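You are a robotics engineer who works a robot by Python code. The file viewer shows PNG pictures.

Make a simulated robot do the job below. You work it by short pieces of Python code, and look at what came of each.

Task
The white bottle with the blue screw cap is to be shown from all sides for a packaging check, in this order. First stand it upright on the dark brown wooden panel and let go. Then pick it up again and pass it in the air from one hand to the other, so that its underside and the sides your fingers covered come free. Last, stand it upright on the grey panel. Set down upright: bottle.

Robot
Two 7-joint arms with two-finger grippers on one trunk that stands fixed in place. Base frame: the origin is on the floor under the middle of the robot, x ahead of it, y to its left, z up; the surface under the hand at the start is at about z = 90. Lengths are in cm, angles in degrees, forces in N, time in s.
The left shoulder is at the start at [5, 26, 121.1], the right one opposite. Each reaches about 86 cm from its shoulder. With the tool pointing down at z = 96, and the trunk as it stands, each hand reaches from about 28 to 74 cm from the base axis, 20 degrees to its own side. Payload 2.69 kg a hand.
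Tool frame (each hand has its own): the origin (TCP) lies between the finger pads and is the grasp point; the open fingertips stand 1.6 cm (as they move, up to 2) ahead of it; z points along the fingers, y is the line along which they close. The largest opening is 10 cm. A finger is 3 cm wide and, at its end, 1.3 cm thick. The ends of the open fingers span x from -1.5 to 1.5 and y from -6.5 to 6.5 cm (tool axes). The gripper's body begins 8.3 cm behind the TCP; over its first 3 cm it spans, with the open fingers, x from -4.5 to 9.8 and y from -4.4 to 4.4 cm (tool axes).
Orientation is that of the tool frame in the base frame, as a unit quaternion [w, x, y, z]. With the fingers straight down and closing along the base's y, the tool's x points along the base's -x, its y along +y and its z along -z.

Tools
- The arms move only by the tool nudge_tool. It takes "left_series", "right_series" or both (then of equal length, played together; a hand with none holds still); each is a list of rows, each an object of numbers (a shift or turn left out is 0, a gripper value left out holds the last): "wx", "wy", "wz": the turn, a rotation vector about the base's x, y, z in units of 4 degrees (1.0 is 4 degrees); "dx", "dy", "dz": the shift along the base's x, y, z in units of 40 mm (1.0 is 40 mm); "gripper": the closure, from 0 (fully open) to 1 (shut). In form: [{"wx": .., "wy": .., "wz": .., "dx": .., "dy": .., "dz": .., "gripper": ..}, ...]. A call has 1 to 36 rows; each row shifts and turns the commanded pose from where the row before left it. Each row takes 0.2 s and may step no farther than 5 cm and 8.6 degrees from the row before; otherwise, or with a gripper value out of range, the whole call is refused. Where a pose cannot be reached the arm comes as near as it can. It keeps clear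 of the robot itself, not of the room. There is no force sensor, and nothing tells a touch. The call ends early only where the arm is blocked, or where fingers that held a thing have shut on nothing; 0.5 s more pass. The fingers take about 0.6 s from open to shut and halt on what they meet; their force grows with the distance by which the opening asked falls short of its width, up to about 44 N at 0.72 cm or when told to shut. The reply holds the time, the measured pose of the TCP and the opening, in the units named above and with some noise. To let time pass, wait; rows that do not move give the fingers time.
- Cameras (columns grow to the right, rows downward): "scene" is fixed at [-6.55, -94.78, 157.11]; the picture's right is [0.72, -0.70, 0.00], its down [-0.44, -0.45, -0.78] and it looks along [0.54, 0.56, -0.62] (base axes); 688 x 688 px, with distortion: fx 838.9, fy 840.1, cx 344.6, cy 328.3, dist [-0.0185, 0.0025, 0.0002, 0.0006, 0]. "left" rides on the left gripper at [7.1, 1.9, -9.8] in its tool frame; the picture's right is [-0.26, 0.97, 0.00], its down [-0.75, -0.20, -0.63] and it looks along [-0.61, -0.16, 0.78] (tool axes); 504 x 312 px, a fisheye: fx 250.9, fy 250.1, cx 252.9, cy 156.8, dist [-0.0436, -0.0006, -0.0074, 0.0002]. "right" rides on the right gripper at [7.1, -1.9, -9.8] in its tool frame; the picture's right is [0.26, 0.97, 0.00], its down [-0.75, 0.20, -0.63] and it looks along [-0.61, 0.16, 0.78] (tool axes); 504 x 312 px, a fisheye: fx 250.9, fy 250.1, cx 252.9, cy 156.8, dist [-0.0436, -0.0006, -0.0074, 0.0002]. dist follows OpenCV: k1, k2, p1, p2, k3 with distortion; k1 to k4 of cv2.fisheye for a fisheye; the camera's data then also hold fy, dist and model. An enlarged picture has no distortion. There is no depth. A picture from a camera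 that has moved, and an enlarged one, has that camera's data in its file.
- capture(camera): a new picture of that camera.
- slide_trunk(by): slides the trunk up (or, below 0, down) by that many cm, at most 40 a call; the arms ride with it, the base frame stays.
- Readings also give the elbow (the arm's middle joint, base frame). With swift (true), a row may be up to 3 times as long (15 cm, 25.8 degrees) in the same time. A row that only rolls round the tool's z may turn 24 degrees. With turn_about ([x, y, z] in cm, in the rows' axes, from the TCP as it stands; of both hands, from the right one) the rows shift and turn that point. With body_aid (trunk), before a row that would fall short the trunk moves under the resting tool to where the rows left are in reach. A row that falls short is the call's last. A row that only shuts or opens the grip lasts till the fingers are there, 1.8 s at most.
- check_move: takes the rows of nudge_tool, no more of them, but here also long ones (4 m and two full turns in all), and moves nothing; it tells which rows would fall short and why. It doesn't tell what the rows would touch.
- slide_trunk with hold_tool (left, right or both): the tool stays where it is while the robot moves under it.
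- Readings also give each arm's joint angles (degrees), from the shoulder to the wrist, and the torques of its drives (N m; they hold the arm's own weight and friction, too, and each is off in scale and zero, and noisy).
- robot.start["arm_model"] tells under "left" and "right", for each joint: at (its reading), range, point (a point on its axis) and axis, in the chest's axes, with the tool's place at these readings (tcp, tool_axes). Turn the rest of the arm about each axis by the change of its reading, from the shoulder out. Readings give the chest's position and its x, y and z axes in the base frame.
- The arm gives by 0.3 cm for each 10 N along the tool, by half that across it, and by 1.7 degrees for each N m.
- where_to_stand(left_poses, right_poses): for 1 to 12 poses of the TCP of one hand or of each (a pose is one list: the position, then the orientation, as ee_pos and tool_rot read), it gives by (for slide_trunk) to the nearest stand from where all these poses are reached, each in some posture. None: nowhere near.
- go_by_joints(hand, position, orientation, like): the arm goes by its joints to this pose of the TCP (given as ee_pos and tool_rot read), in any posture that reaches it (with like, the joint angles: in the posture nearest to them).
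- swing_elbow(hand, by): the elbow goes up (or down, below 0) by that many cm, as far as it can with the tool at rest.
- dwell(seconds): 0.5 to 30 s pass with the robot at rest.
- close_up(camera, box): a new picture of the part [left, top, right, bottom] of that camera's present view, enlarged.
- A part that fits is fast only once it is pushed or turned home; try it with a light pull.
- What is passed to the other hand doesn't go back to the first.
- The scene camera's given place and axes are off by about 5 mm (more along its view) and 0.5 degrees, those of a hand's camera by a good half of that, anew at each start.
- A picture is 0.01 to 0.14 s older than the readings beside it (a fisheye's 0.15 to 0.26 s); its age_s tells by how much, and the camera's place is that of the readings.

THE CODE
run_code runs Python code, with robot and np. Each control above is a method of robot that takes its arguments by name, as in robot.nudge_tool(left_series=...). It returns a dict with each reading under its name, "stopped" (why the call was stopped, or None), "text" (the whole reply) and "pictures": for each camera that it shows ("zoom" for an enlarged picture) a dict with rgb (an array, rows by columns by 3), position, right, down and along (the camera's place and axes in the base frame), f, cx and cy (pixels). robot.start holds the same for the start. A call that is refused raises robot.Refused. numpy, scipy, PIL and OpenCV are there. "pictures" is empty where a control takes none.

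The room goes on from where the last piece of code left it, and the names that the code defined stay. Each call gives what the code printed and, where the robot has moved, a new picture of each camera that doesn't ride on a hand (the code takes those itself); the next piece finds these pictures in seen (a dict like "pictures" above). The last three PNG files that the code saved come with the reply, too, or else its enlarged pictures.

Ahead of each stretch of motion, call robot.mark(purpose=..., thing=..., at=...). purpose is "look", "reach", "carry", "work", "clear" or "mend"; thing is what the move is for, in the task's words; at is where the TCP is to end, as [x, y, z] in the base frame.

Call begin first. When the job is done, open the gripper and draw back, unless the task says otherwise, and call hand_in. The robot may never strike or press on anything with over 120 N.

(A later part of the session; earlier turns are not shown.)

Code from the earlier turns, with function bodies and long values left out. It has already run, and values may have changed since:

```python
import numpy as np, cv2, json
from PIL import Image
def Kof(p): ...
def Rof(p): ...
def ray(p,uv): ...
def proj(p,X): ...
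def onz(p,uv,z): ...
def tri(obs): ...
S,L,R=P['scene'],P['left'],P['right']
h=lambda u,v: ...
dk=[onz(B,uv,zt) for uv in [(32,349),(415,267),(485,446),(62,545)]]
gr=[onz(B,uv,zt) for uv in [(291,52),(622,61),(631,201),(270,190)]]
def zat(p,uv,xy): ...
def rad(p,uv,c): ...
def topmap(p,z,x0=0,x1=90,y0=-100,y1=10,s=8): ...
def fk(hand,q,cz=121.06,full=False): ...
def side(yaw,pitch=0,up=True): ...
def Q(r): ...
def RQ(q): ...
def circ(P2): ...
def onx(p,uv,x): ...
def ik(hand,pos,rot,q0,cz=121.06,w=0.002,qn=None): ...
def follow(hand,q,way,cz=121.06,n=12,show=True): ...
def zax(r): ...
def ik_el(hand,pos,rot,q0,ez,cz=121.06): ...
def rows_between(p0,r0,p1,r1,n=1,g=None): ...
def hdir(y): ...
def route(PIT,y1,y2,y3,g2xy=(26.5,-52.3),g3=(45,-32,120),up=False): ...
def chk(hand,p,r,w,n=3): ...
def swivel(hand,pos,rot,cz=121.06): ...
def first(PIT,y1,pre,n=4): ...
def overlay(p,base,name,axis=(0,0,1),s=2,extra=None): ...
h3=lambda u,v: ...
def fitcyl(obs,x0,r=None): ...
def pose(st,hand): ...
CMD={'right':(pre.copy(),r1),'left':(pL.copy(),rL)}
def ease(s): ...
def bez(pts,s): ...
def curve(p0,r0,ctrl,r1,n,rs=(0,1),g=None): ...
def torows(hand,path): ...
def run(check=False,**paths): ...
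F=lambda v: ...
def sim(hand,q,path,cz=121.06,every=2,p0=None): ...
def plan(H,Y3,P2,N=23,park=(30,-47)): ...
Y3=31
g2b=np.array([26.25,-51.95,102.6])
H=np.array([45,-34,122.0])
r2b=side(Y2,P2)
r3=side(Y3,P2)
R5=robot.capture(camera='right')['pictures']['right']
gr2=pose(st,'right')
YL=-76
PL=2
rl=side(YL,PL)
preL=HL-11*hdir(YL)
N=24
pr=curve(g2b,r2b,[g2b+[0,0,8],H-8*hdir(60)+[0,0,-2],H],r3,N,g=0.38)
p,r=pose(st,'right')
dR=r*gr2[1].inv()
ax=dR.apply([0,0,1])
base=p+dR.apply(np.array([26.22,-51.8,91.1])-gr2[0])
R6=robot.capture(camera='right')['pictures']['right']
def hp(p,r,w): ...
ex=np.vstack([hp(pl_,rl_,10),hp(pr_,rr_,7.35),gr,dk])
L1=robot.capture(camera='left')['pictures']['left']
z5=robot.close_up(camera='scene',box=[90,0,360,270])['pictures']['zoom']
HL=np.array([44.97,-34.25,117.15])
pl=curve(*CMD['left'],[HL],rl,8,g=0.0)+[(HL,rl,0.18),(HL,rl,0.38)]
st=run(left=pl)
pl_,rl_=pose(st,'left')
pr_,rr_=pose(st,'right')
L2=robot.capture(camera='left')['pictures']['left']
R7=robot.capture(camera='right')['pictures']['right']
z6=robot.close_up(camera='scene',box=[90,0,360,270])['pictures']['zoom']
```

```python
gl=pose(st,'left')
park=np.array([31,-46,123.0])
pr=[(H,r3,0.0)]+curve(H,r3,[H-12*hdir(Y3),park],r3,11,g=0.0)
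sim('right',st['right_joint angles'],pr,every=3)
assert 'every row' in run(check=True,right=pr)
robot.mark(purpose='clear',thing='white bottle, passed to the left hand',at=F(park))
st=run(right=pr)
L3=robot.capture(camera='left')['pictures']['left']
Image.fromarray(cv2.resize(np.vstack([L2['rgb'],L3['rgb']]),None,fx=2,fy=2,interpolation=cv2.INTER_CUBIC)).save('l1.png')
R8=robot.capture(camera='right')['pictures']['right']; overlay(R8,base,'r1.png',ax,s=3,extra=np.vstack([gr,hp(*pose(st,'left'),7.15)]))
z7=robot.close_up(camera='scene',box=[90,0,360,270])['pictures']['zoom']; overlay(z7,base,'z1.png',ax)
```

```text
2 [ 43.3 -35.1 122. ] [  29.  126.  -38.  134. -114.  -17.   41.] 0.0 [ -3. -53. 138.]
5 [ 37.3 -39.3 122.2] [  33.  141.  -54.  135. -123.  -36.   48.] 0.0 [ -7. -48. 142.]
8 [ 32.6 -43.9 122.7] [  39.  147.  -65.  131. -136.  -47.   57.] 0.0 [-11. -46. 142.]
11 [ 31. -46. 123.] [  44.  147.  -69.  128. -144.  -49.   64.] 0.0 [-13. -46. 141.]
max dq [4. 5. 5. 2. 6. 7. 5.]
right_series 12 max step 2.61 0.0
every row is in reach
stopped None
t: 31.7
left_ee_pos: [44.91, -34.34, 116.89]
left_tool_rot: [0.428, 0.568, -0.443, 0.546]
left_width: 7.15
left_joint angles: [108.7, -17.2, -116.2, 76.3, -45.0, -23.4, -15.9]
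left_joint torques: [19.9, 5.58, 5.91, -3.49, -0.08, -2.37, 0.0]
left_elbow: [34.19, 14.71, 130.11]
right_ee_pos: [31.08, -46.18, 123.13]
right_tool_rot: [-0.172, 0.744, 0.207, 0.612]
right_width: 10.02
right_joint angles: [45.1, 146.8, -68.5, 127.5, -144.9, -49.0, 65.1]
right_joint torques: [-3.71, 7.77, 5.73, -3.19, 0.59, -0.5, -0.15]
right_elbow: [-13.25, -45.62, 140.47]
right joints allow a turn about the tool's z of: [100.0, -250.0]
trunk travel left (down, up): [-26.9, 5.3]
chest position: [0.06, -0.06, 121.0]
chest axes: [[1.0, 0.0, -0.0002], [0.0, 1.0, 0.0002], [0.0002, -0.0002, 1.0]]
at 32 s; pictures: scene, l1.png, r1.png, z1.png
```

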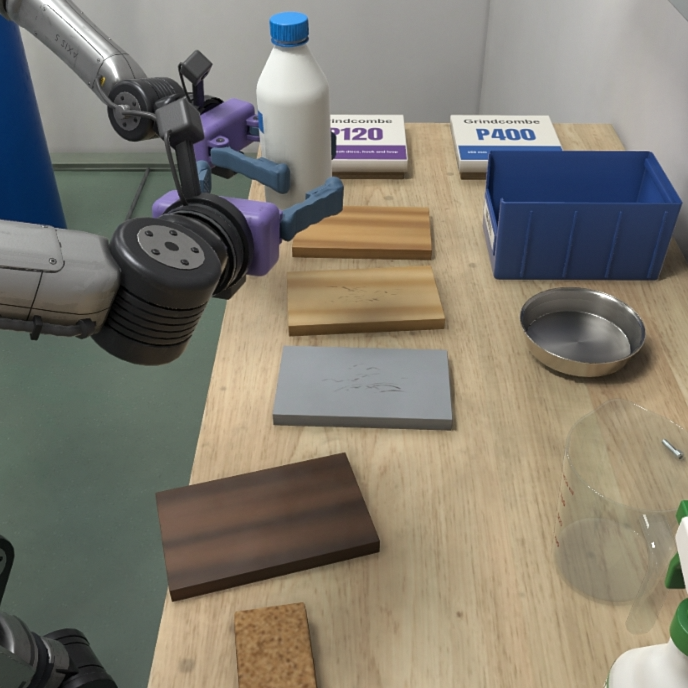

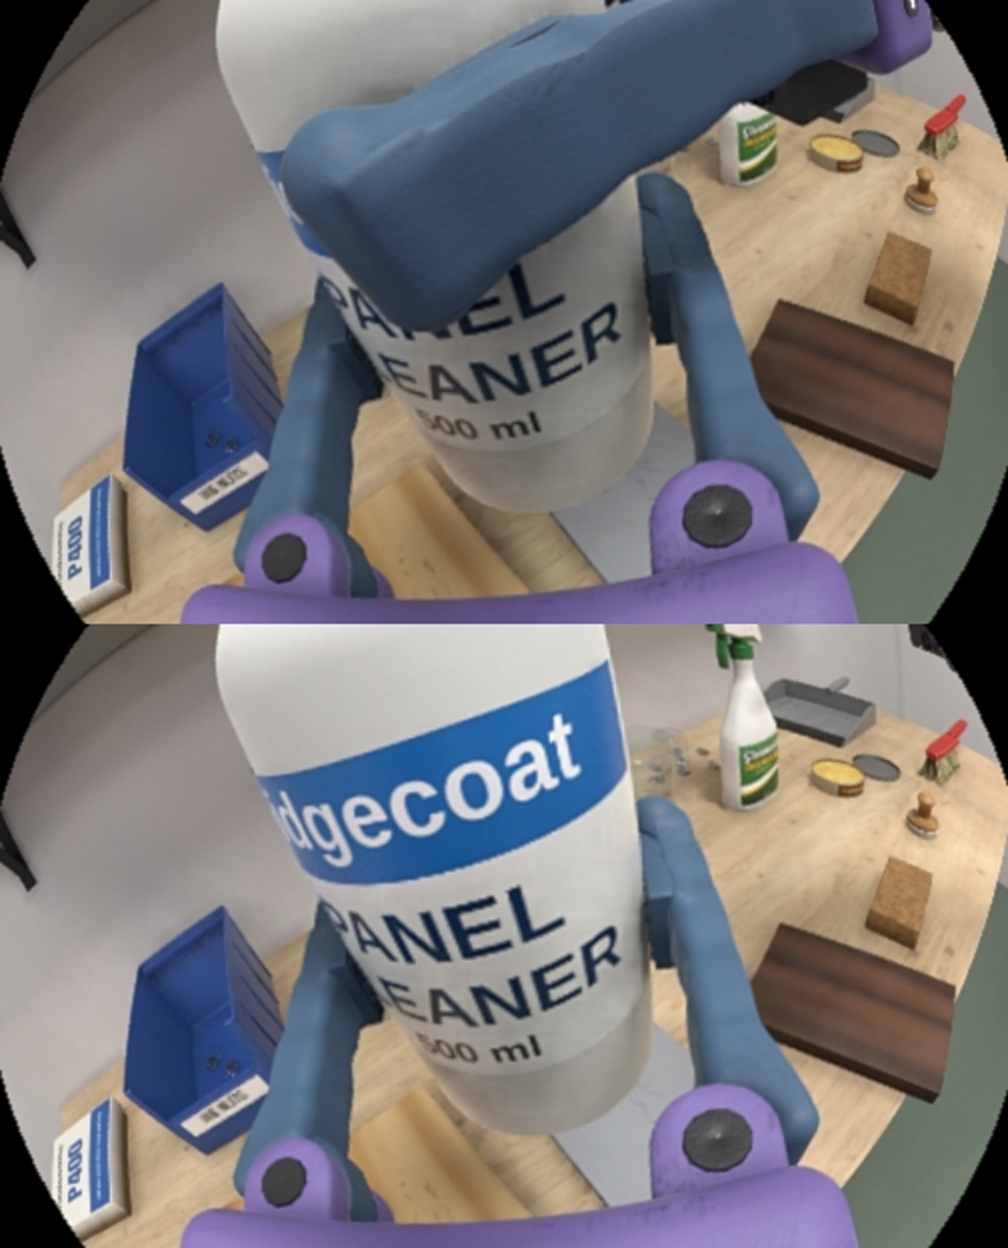

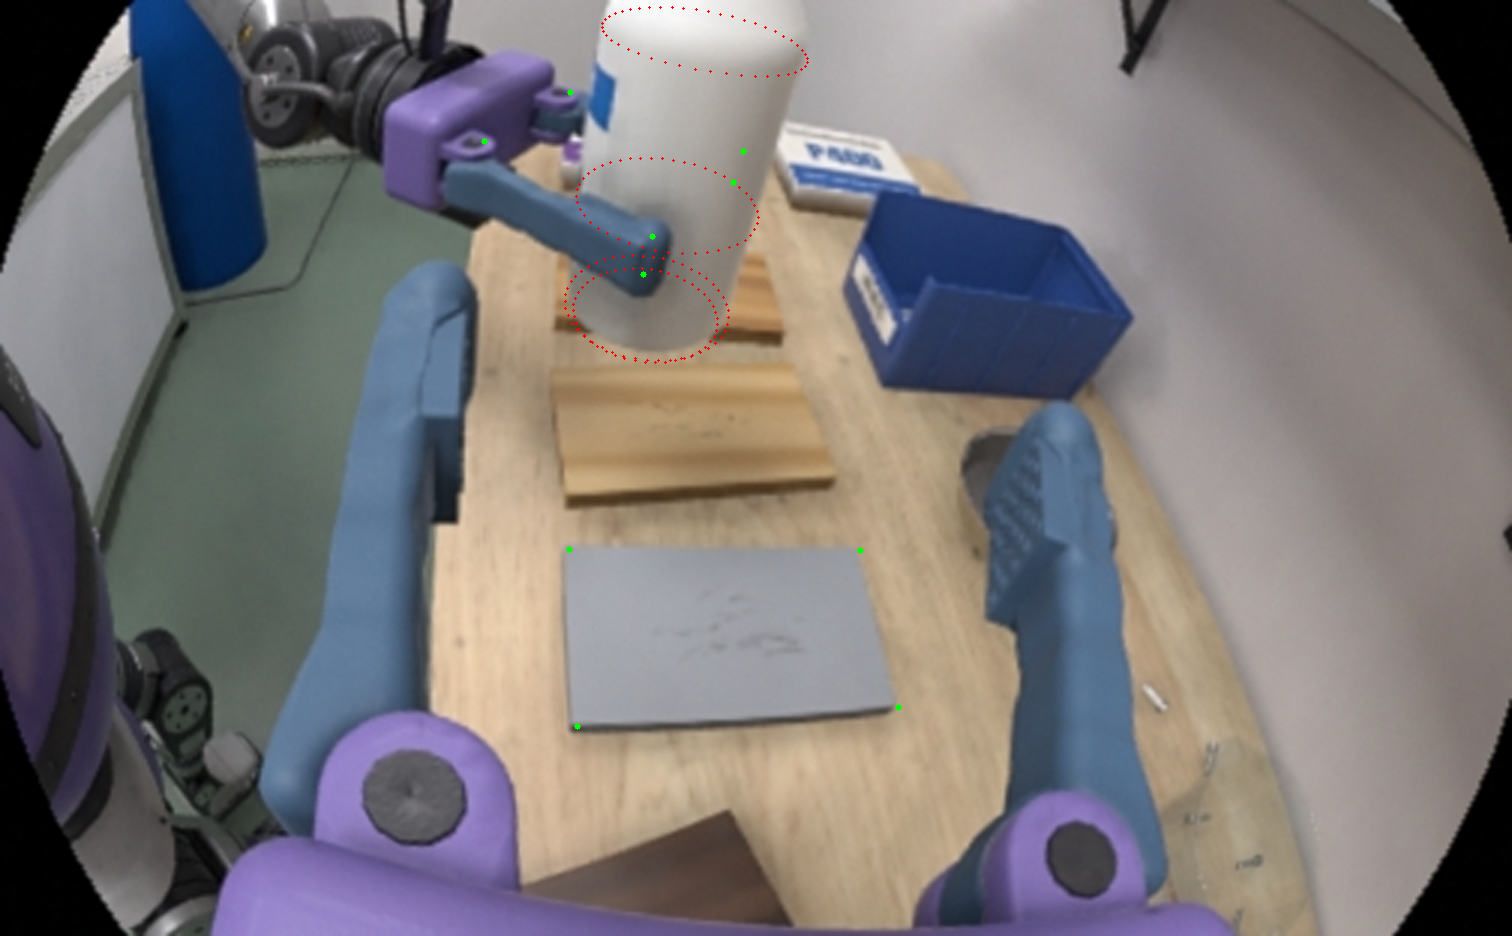

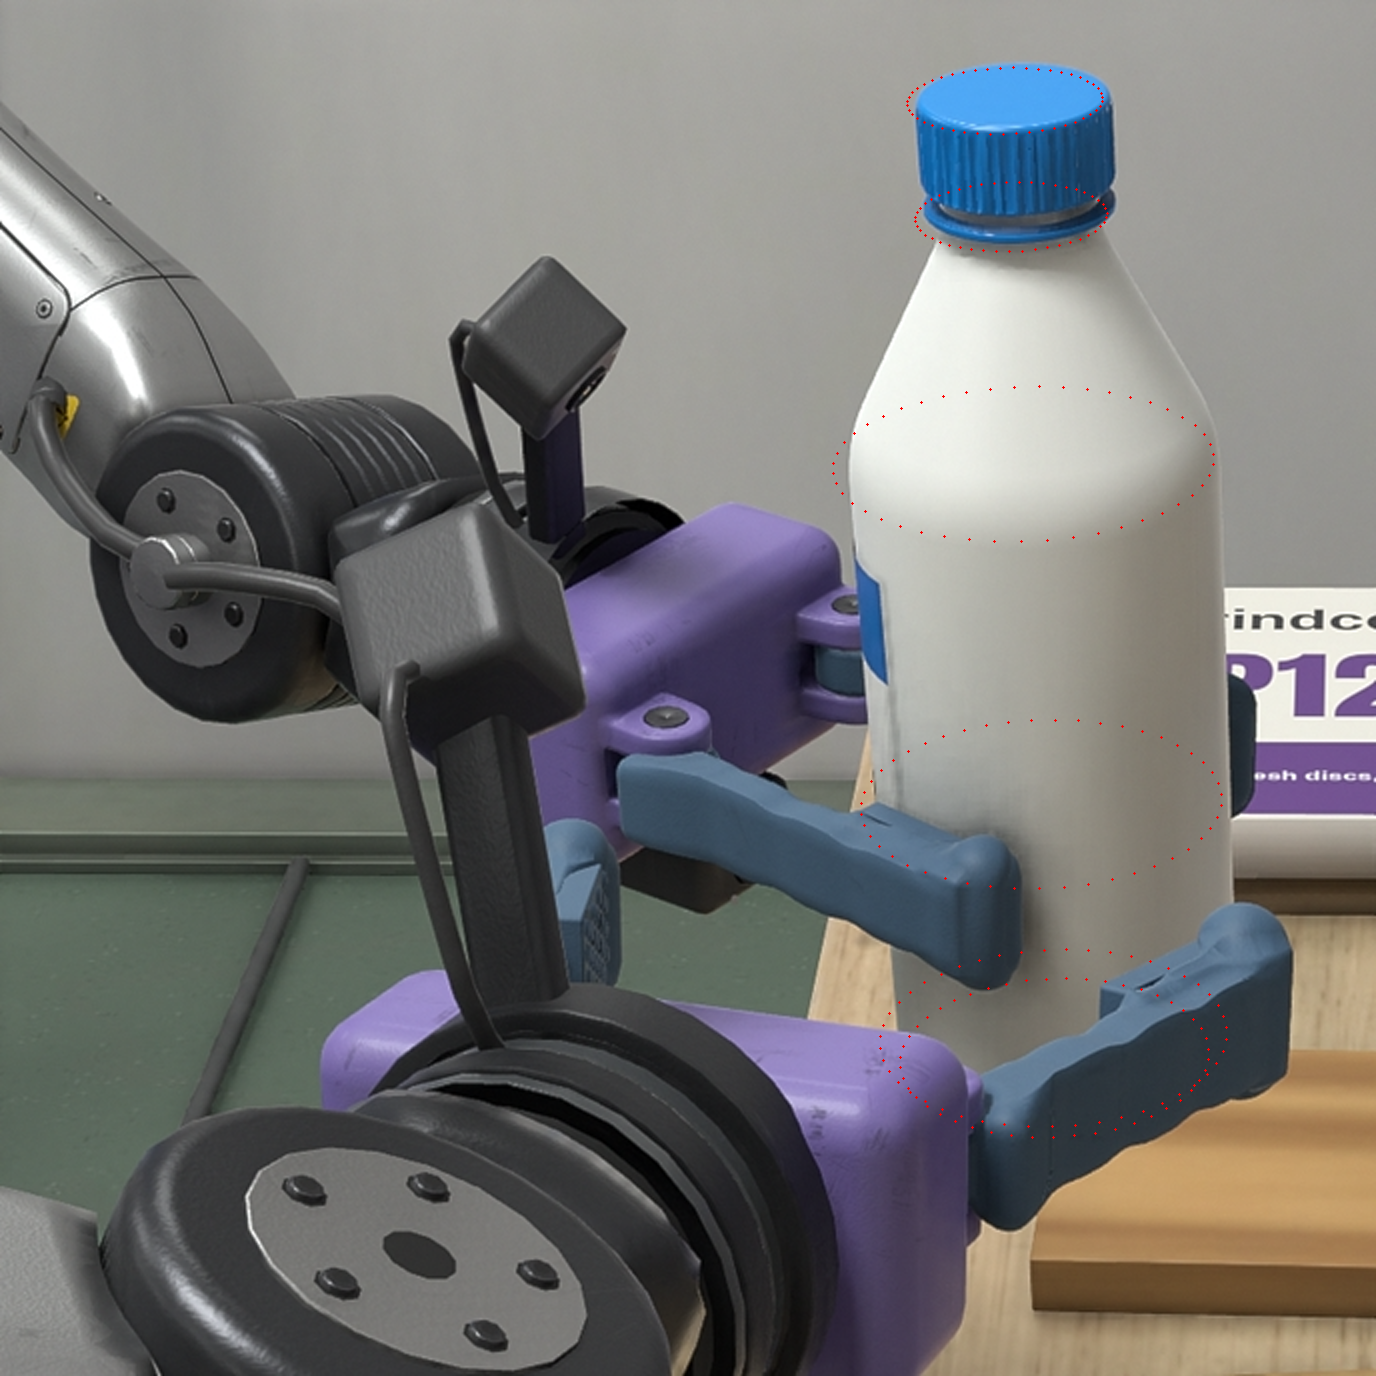

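```python
pl_,rl_=pose(st,'left'); CMD['left']=(pl_.copy(),rl)
g_=np.array(gr)[:,:2]+[-0.1,0.1]
u=(g_[1]-g_[0]+g_[2]-g_[3]);u/=np.linalg.norm(u);v=np.array([-u[1],u[0]]);c=g_.mean(0)
def marg(xy): d=np.array(xy)[:2]-c; return round(10-abs(d@u)-3.62,2),round(6-abs(d@v)-3.62,2)
for xy in ((43,-40),(43,-40.3),(43.2,-40.4),(43,-40.6),(43.2,-40.8)):
  for yl in (-78,-82):
    r4=side(yl,PL)
    pl=curve(pl_,rl,[np.r_[xy,116.8],np.r_[xy,115.4]],r4,8)+curve(np.r_[xy,115.4],r4,[np.r_[xy,114.2]],r4,3)
    print(xy,yl,marg(xy)); sim('left',st['left_joint angles'],pl,every=11); run(check=True,left=pl)
```

```text
(43, -40) -78 (np.float64(1.62), np.float64(1.57))
10 [ 43.  -40.  114.2] [  90.  -23. -102.   64.  -41.  -12.  -42.] 0.0 [ 35.  11. 121.]
max dq [ 5.  2.  5.  3.  2.  4. 10.]
left_series 11 max step 1.47 0.37
every row is in reach
(43, -40) -82 (np.float64(1.62), np.float64(1.57))
10 [ 43.  -40.  114.2] [  89.  -23. -101.   61.  -74.   -8.  -12.] 0.0 [ 35.  11. 120.]
max dq [5. 2. 5. 3. 6. 4. 3.]
left_series 11 max step 1.47 1.1
every row is in reach
(43, -40.3) -78 (np.float64(1.84), np.float64(1.77))
10 [ 43.  -40.3 114.2] [ 86. -23. -98.  63. -32.  -9. -57.] 0.0 [ 35.  11. 119.]
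max dq [ 6.  2.  6.  3.  6.  4. 13.]
left_series 11 max step 1.54 0.37
every row is in reach
(43, -40.3) -82 (np.float64(1.84), np.float64(1.77))
10 [ 43.  -40.3 114.2] [ 85. -23. -96.  60. -70.  -4. -22.] 0.0 [ 35.  11. 118.]
max dq [6. 2. 6. 3. 5. 5. 5.]
left_series 11 max step 1.54 1.1
every row is in reach
(43.2, -40.4) -78 (np.float64(2.05), np.float64(1.7))
10 [ 43.2 -40.4 114.2] [ 84. -23. -95.  62. -23.  -8. -71.] 0.0 [ 34.  11. 118.]
max dq [ 7.  2.  7.  3.  9.  5. 17.]
left_series 11 max step 1.55 0.37
every row is in reach
(43.2, -40.4) -82 (np.float64(2.05), np.float64(1.7))
10 [ 43.2 -40.4 114.2] [ 83. -23. -93.  60. -70.  -2. -26.] 0.0 [ 34.  11. 117.]
max dq [6. 2. 7. 3. 4. 6. 6.]
left_series 11 max step 1.55 1.1
every row is in reach
(43, -40.6) -78 (np.float64(2.06), np.float64(1.98))
10 [ 43.  -40.6 114.2] [ 80. -23. -90.  62.  -1.  -7. -99.] 0.1 [ 34.  11. 116.]
max dq [ 7.  3.  7.  3. 17.  5. 27.]
left_series 11 max step 1.61 0.37
every row is in reach
(43, -40.6) -82 (np.float64(2.06), np.float64(1.98))
10 [ 43.  -40.6 114.2] [ 81. -23. -91.  60. -16.  -1. -82.] 0.09 [ 34.  11. 116.]
max dq [ 7.  2.  7.  4. 13.  6. 18.]
left_series 11 max step 1.61 1.1
every row is in reach
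(43.2, -40.8) -78 (np.float64(2.34), np.float64(1.97))
10 [ 43.2 -40.8 114.2] [ 80. -23. -90.  62.  -1.  -7. -99.] 0.33 [ 34.  11. 116.]
max dq [ 9.  3.  9.  3. 30.  6. 43.]
left_series 11 max step 1.64 0.37
every row is in reach
(43.2, -40.8) -82 (np.float64(2.34), np.float64(1.97))
10 [ 43.2 -40.8 114.2] [  80.  -23.  -90.   59.   20.   -1. -119.] 0.32 [ 34.  11. 116.]
max dq [ 8.  2.  9.  4. 26.  7. 37.]
left_series 11 max step 1.64 1.1
every row is in reach
at 32 s; pictures: scene
```

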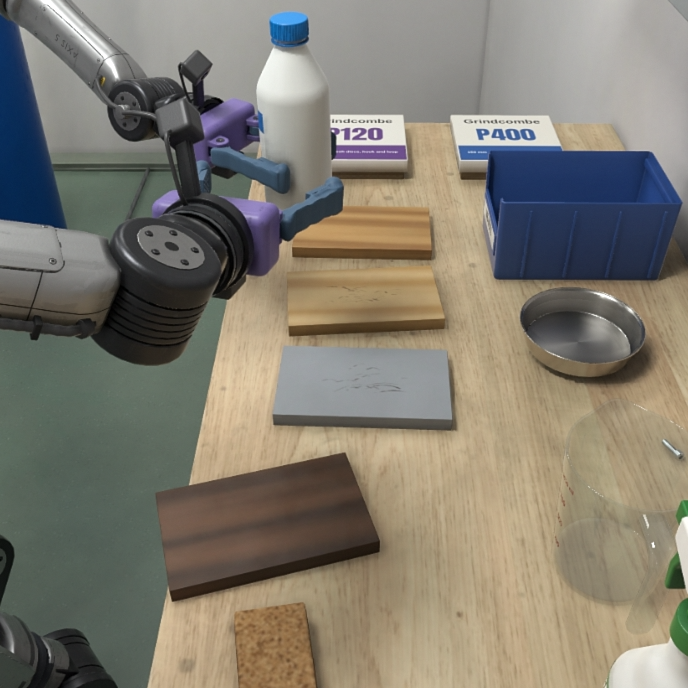

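```python
robot.mark(purpose='carry',thing='white bottle to the grey panel',at=[43.1,-40.35,97.3])
st=robot.slide_trunk(by=-17.0); print(st['stopped'],st['text'])
pl_,rl_=pose(st,'left'); CMD['left']=(pl_.copy(),rl); CMD['right']=(pose(st,'right')[0],r3)
b=pl_+[0.15,0.05,-6.35]
R9=robot.capture(camera='right')['pictures']['right']; overlay(R9,b,'r1.png',s=3,extra=np.vstack([gr,hp(*pose(st,'left'),7.15)]))
z8=robot.close_up(camera='scene',box=[200,160,480,440])['pictures']['zoom']; overlay(z8,b,'z1.png')
```

```text
None t: 34.3
left_ee_pos: [44.83, -34.5, 100.02]
left_tool_rot: [0.429, 0.567, -0.444, 0.546]
left_width: 7.15
left_joint angles: [108.6, -17.2, -116.3, 76.1, -45.1, -23.5, -15.8]
left_joint torques: [18.99, 4.91, 5.85, -3.51, -0.09, -2.51, -0.04]
left_elbow: [34.81, 14.72, 113.06]
right_ee_pos: [31.07, -46.22, 106.29]
right_tool_rot: [-0.171, 0.744, 0.207, 0.611]
right_width: 10.02
right_joint angles: [45.3, 146.5, -68.7, 127.4, -145.1, -48.8, 65.0]
right_joint torques: [-2.93, 7.43, 5.6, -2.71, 0.63, -0.34, -0.11]
right_elbow: [-13.19, -45.85, 123.37]
trunk travel left (down, up): [-9.9, 22.3]
chest position: [0.05, 0.01, 104.13]
chest axes: [[1.0, 0.0, -0.0003], [0.0, 1.0, 0.0003], [0.0003, -0.0003, 1.0]]
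at 34 s; pictures: scene, r1.png, z1.png
```

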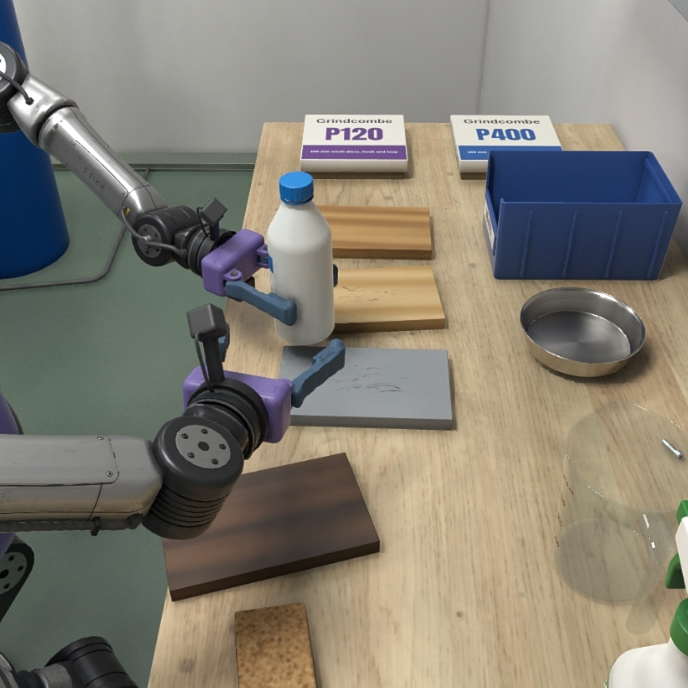

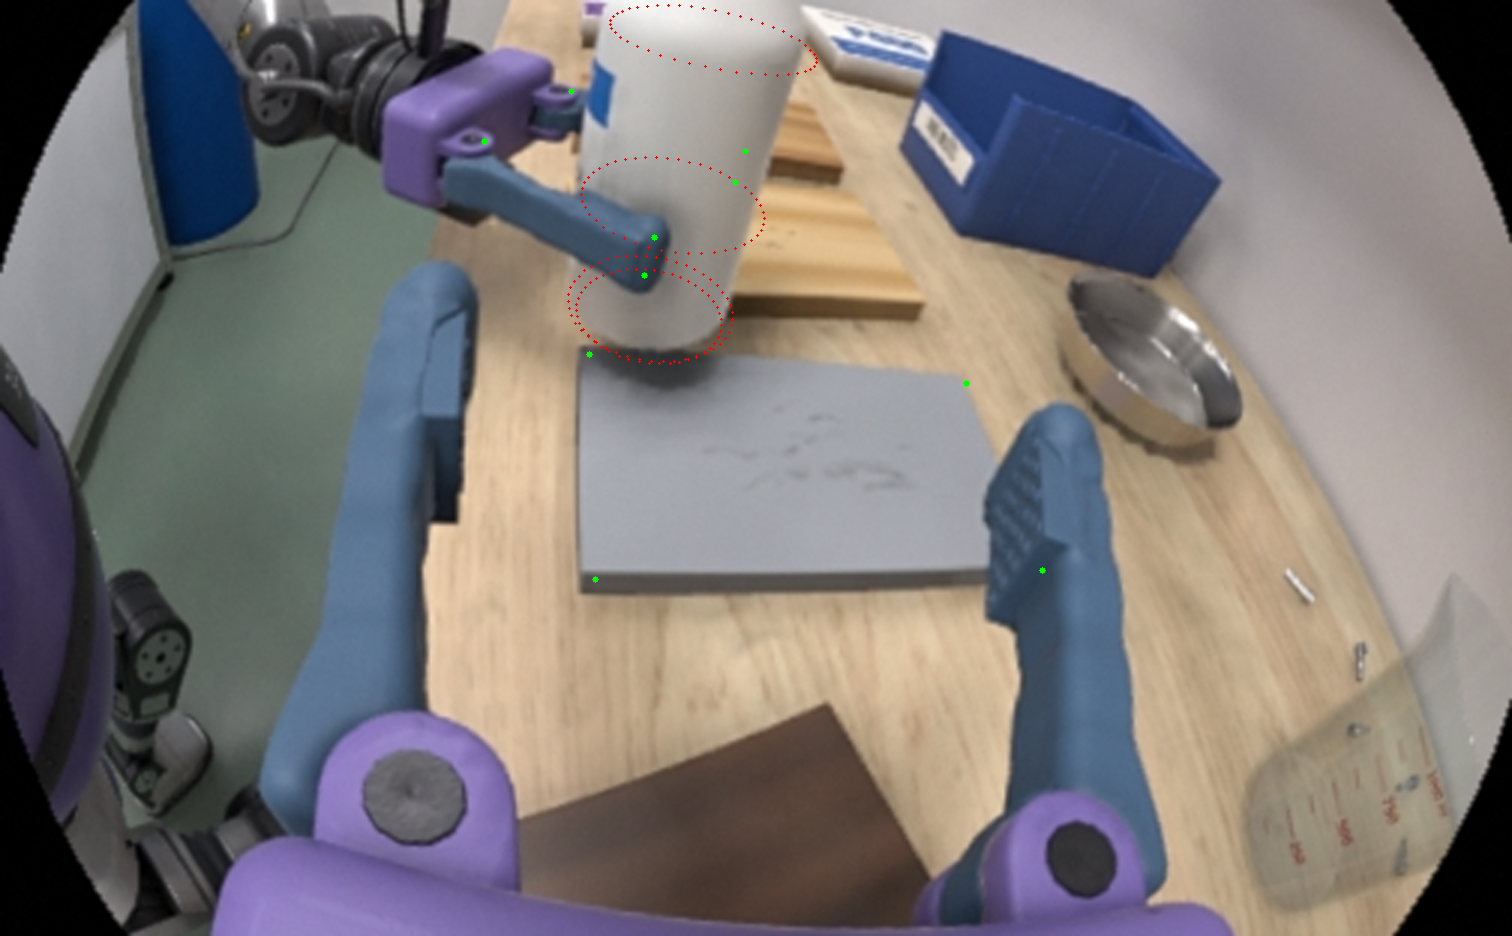

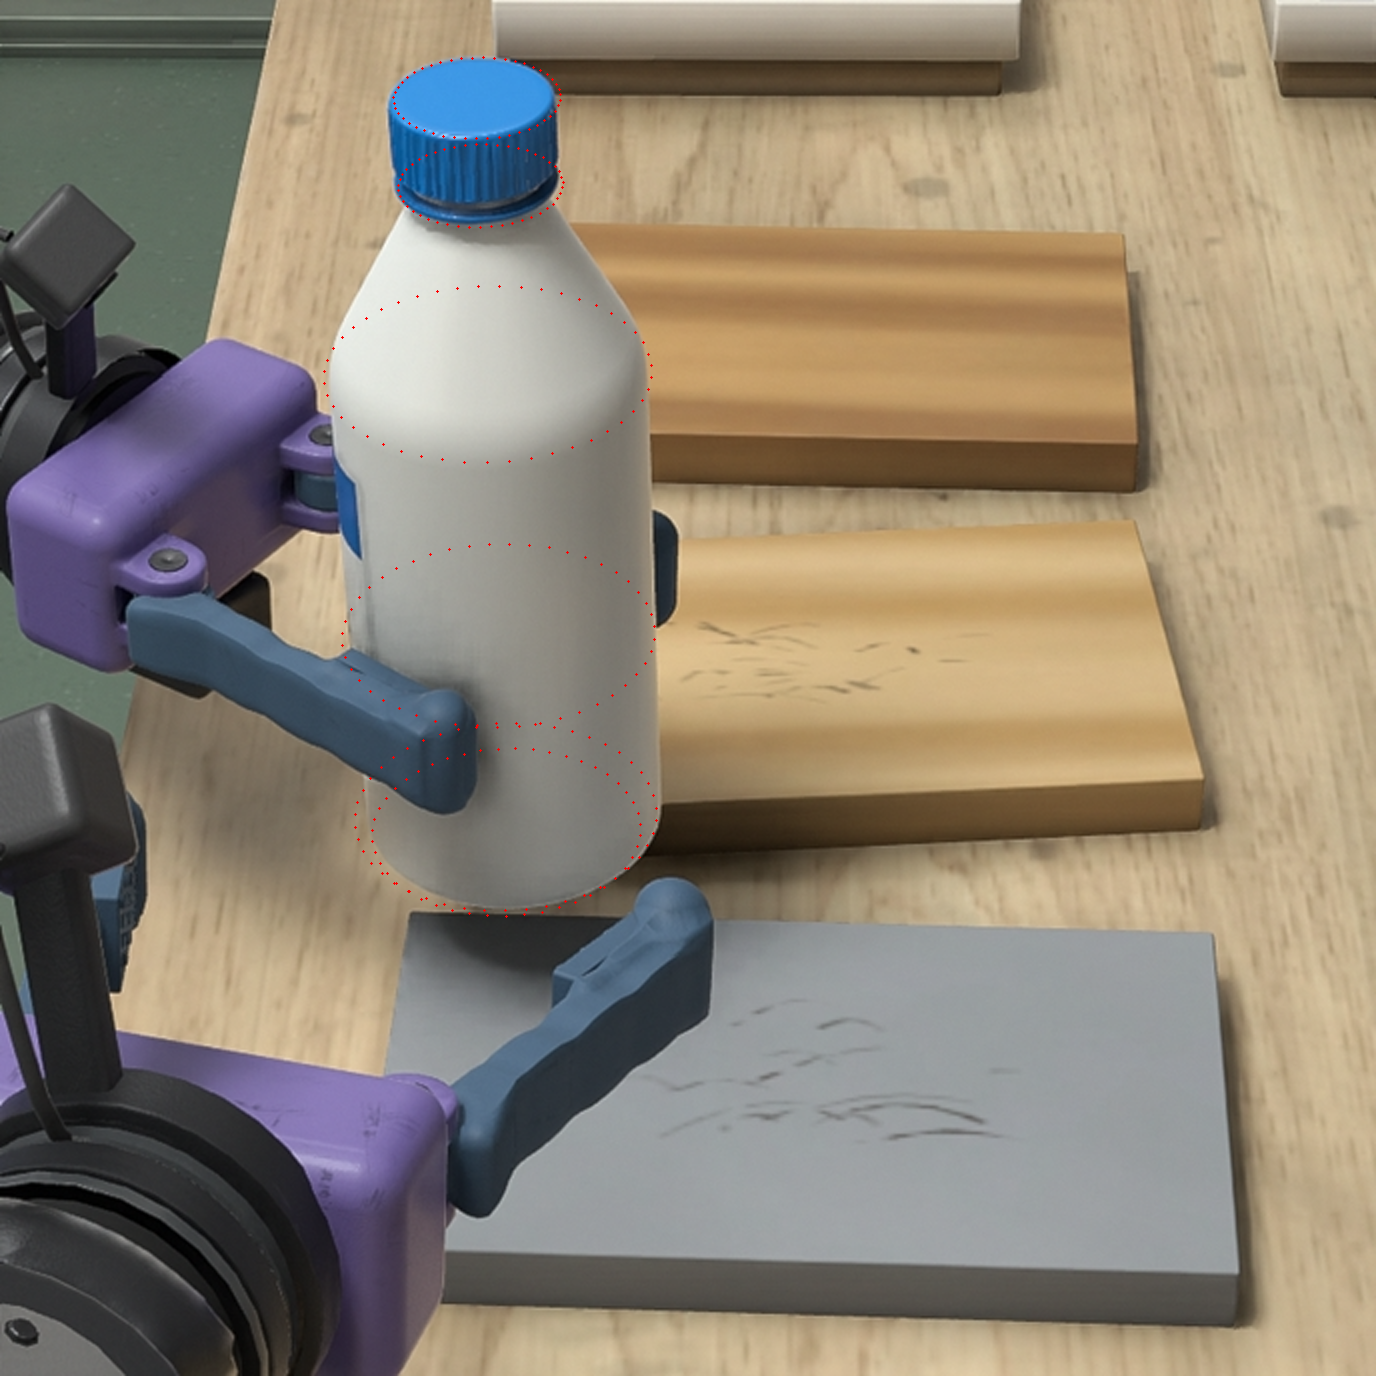

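```python
r4=side(-80,PL); T=np.array([43.0,-40.35,97.2])
pl=curve(pl_,rl,[T+[0,0,3.0],T+[0,0,2.0],T+[0,0,1.0],T],r4,13,(0,.6),g=0.38)
print(np.array([x[0] for x in pl]))
assert 'every row' in run(check=True,left=pl)
robot.mark(purpose='carry',thing='white bottle to the grey panel',at=F(T))
st=run(left=pl)
pl_,rl_=pose(st,'left'); b=pl_+[0.15,0.05,-6.35]
R9=robot.capture(camera='right')['pictures']['right']; overlay(R9,None,'r1.png',s=3)
L4=robot.capture(camera='left')['pictures']['left']
Image.fromarray(cv2.resize(np.vstack([L3['rgb'],L4['rgb']]),None,fx=2,fy=2,interpolation=cv2.INTER_CUBIC)).save('l1.png')
z9=robot.close_up(camera='scene',box=[200,160,480,440])['pictures']['zoom']; overlay(z9,b,'z1.png')
```

```text
[[ 44.71 -34.88 100.03]
 [ 44.41 -35.85 100.04]
 [ 44.02 -37.08 100.  ]
 [ 43.66 -38.25  99.87]
 [ 43.37 -39.17  99.64]
 [ 43.18 -39.78  99.32]
 [ 43.07 -40.13  98.92]
 [ 43.02 -40.28  98.51]
 [ 43.   -40.33  98.1 ]
 [ 43.   -40.35  97.74]
 [ 43.   -40.35  97.45]
 [ 43.   -40.35  97.27]
 [ 43.   -40.35  97.2 ]]
left_series 13 max step 1.28 0.76
every row is in reach
stopped None
t: 37.1
left_ee_pos: [43.1, -40.32, 97.46]
left_tool_rot: [0.45, 0.552, -0.459, 0.531]
left_width: 7.15
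left_joint angles: [89.5, -23.5, -101.4, 61.4, -56.4, -9.3, -27.5]
left_joint torques: [14.19, 1.72, 2.7, -1.38, -0.17, 0.35, -0.25]
left_elbow: [34.46, 11.13, 103.54]
right_ee_pos: [31.12, -46.09, 106.14]
right_tool_rot: [-0.171, 0.743, 0.208, 0.612]
right_width: 10.02
right_joint angles: [45.2, 146.5, -68.7, 127.4, -145.1, -48.8, 65.0]
right_joint torques: [-2.97, 7.01, 5.86, -2.84, 0.7, -0.38, -0.13]
right_elbow: [-13.38, -46.12, 123.39]
left joints allow a turn about the tool's z of: [150.0, -350.0]
trunk travel left (down, up): [-9.9, 22.3]
chest position: [-0.06, 0.07, 104.17]
chest axes: [[1.0, 0.0, 0.0006], [0.0, 1.0, -0.0003], [-0.0006, 0.0003, 1.0]]
at 37 s; pictures: scene, r1.png, l1.png, z1.png
```

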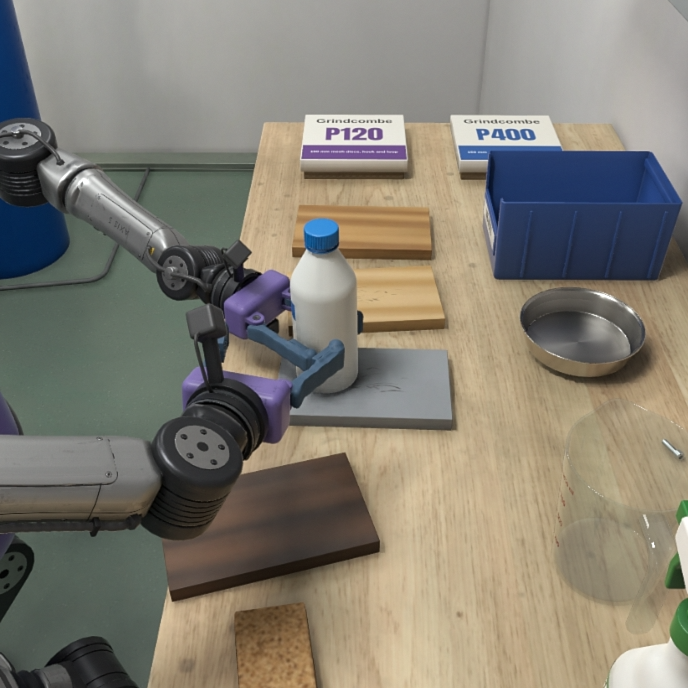

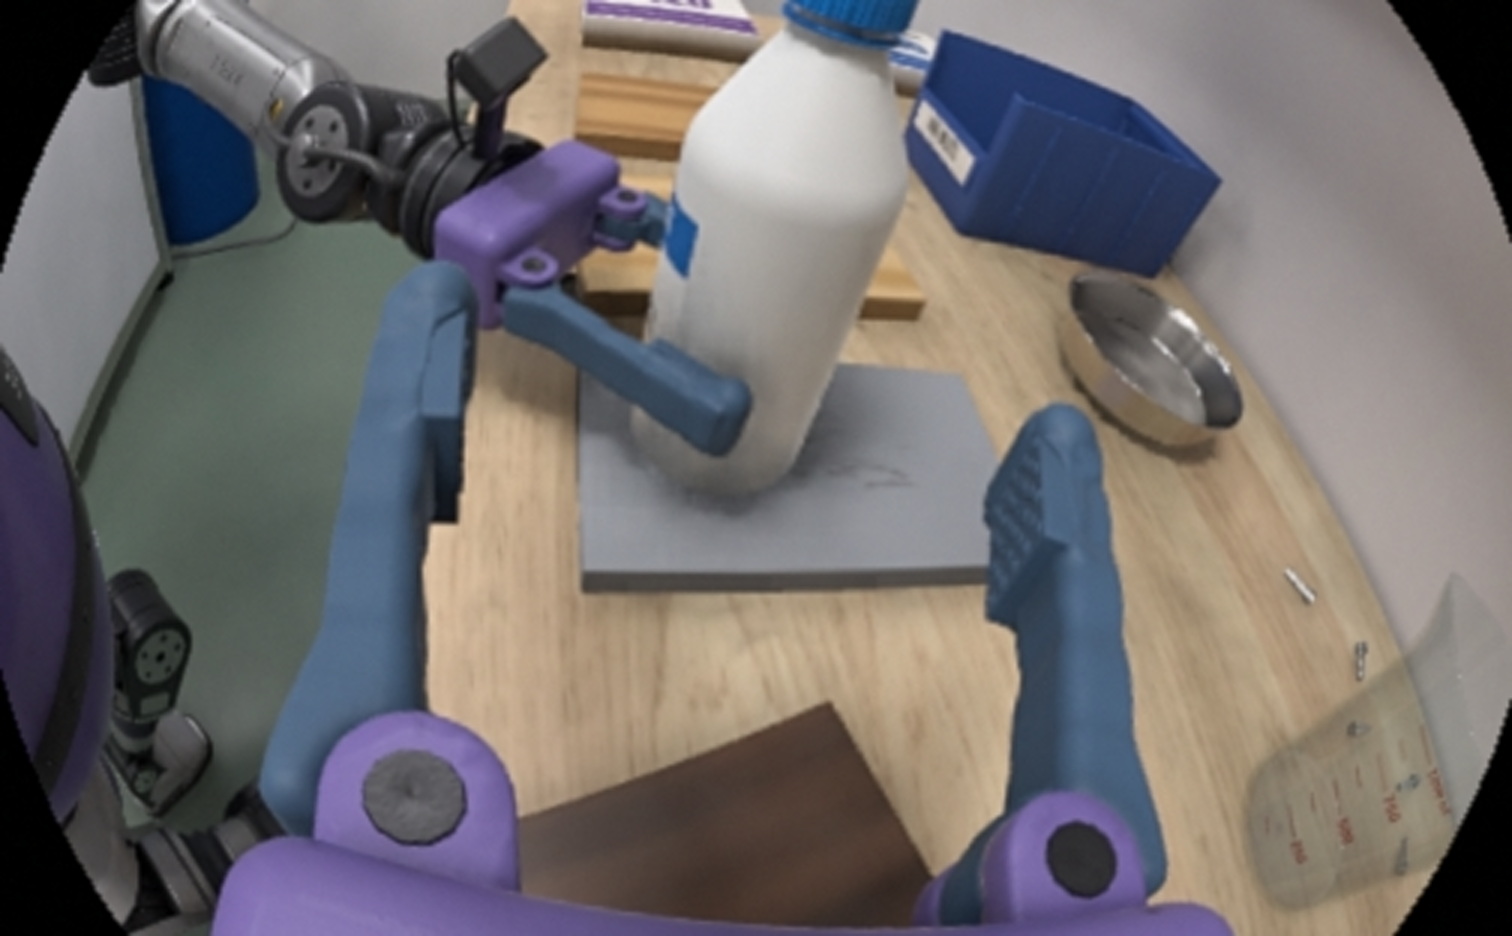

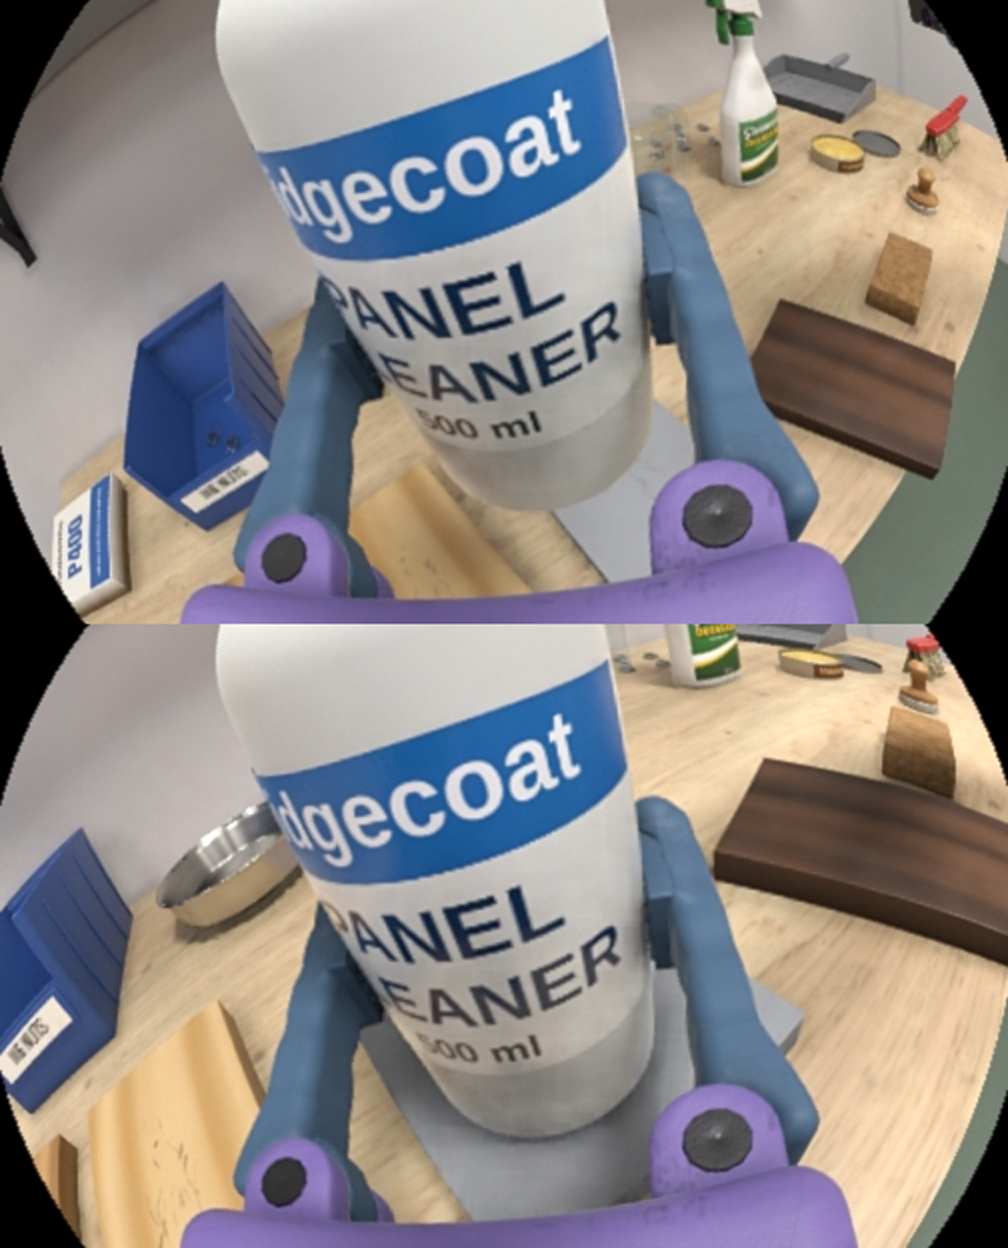

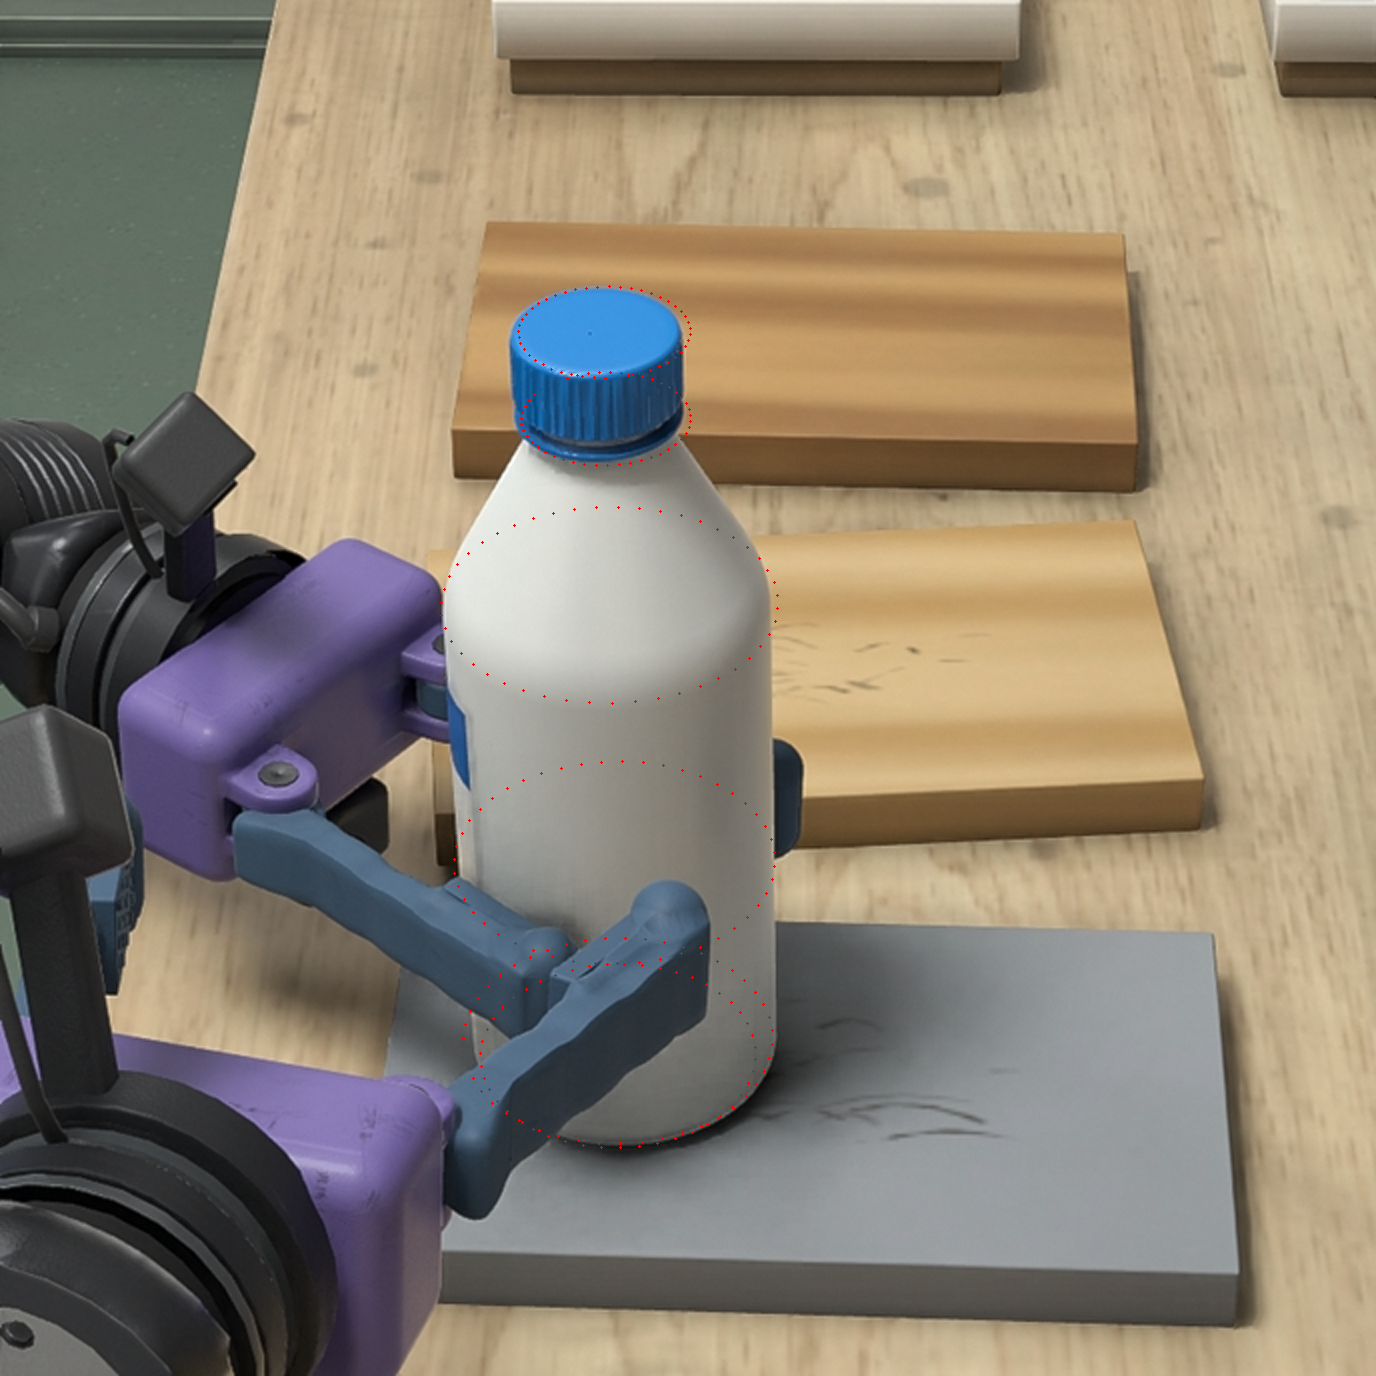

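```python
E=T-16*hdir(-80)+[0,0,6]
pl=[(T,r4,0.0)]+curve(T,r4,[T-7*hdir(-80)+[0,0,1.5],E],r4,10,g=0.0)
sim('left',st['left_joint angles'],pl,cz=104.1,every=3)
assert 'every row' in run(check=True,left=pl)
robot.mark(purpose='clear',thing='white bottle on the grey panel',at=F(E))
st=run(left=pl)
R10=robot.capture(camera='right')['pictures']['right']; overlay(R10,None,'r1.png',s=3)
L5=robot.capture(camera='left')['pictures']['left']; overlay(L5,None,'l1.png',s=3)
S2=robot.capture(camera='scene')['pictures']['scene']
Image.fromarray(np.hstack([S['rgb'],S2['rgb']])).save('z1.png')
```

```text
2 [ 42.7 -38.9  97.5] [  89.  -20. -100.   66.  -44.   -9.  -43.] 0.0 [ 35.  13. 103.]
5 [ 41.7 -33.   99.4] [  97.  -10. -104.   84.  -36.  -16.  -43.] 0.0 [ 37.  18. 108.]
8 [ 40.5 -26.4 102.3] [ 104.    1. -105.   99.  -32.  -20.  -43.] 0.0 [ 37.  25. 112.]
10 [ 40.2 -24.6 103.2] [ 106.    4. -105.  102.  -31.  -20.  -43.] 0.0 [ 37.  26. 112.]
max dq [ 4.  4.  4.  6. 10.  3. 16.]
left_series 11 max step 2.59 0.0
every row is in reach
stopped None
t: 40.1
left_ee_pos: [40.26, -24.31, 103.14]
left_tool_rot: [0.446, 0.553, -0.462, 0.531]
left_width: 9.96
left_joint angles: [110.4, 3.0, -109.4, 102.6, -38.1, -22.8, -32.0]
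left_joint torques: [16.87, 3.23, 5.78, -2.51, -0.14, -1.16, 0.04]
left_elbow: [36.27, 25.87, 115.11]
right_ee_pos: [31.15, -46.09, 106.15]
right_tool_rot: [-0.171, 0.743, 0.206, 0.613]
right_width: 10.02
right_joint angles: [45.2, 146.6, -68.5, 127.4, -145.0, -48.9, 65.1]
right_joint torques: [-3.29, 8.06, 6.2, -3.05, 0.7, -0.43, -0.03]
right_elbow: [-13.06, -45.65, 123.44]
left joints allow a turn about the tool's z of: [130.0, -290.0]
trunk travel left (down, up): [-9.9, 22.3]
chest position: [-0.03, 0.05, 104.12]
chest axes: [[1.0, 0.0, 0.0001], [0.0, 1.0, 0.0], [-0.0001, 0.0, 1.0]]
at 40 s; pictures: scene, r1.png, l1.png, z1.png
```

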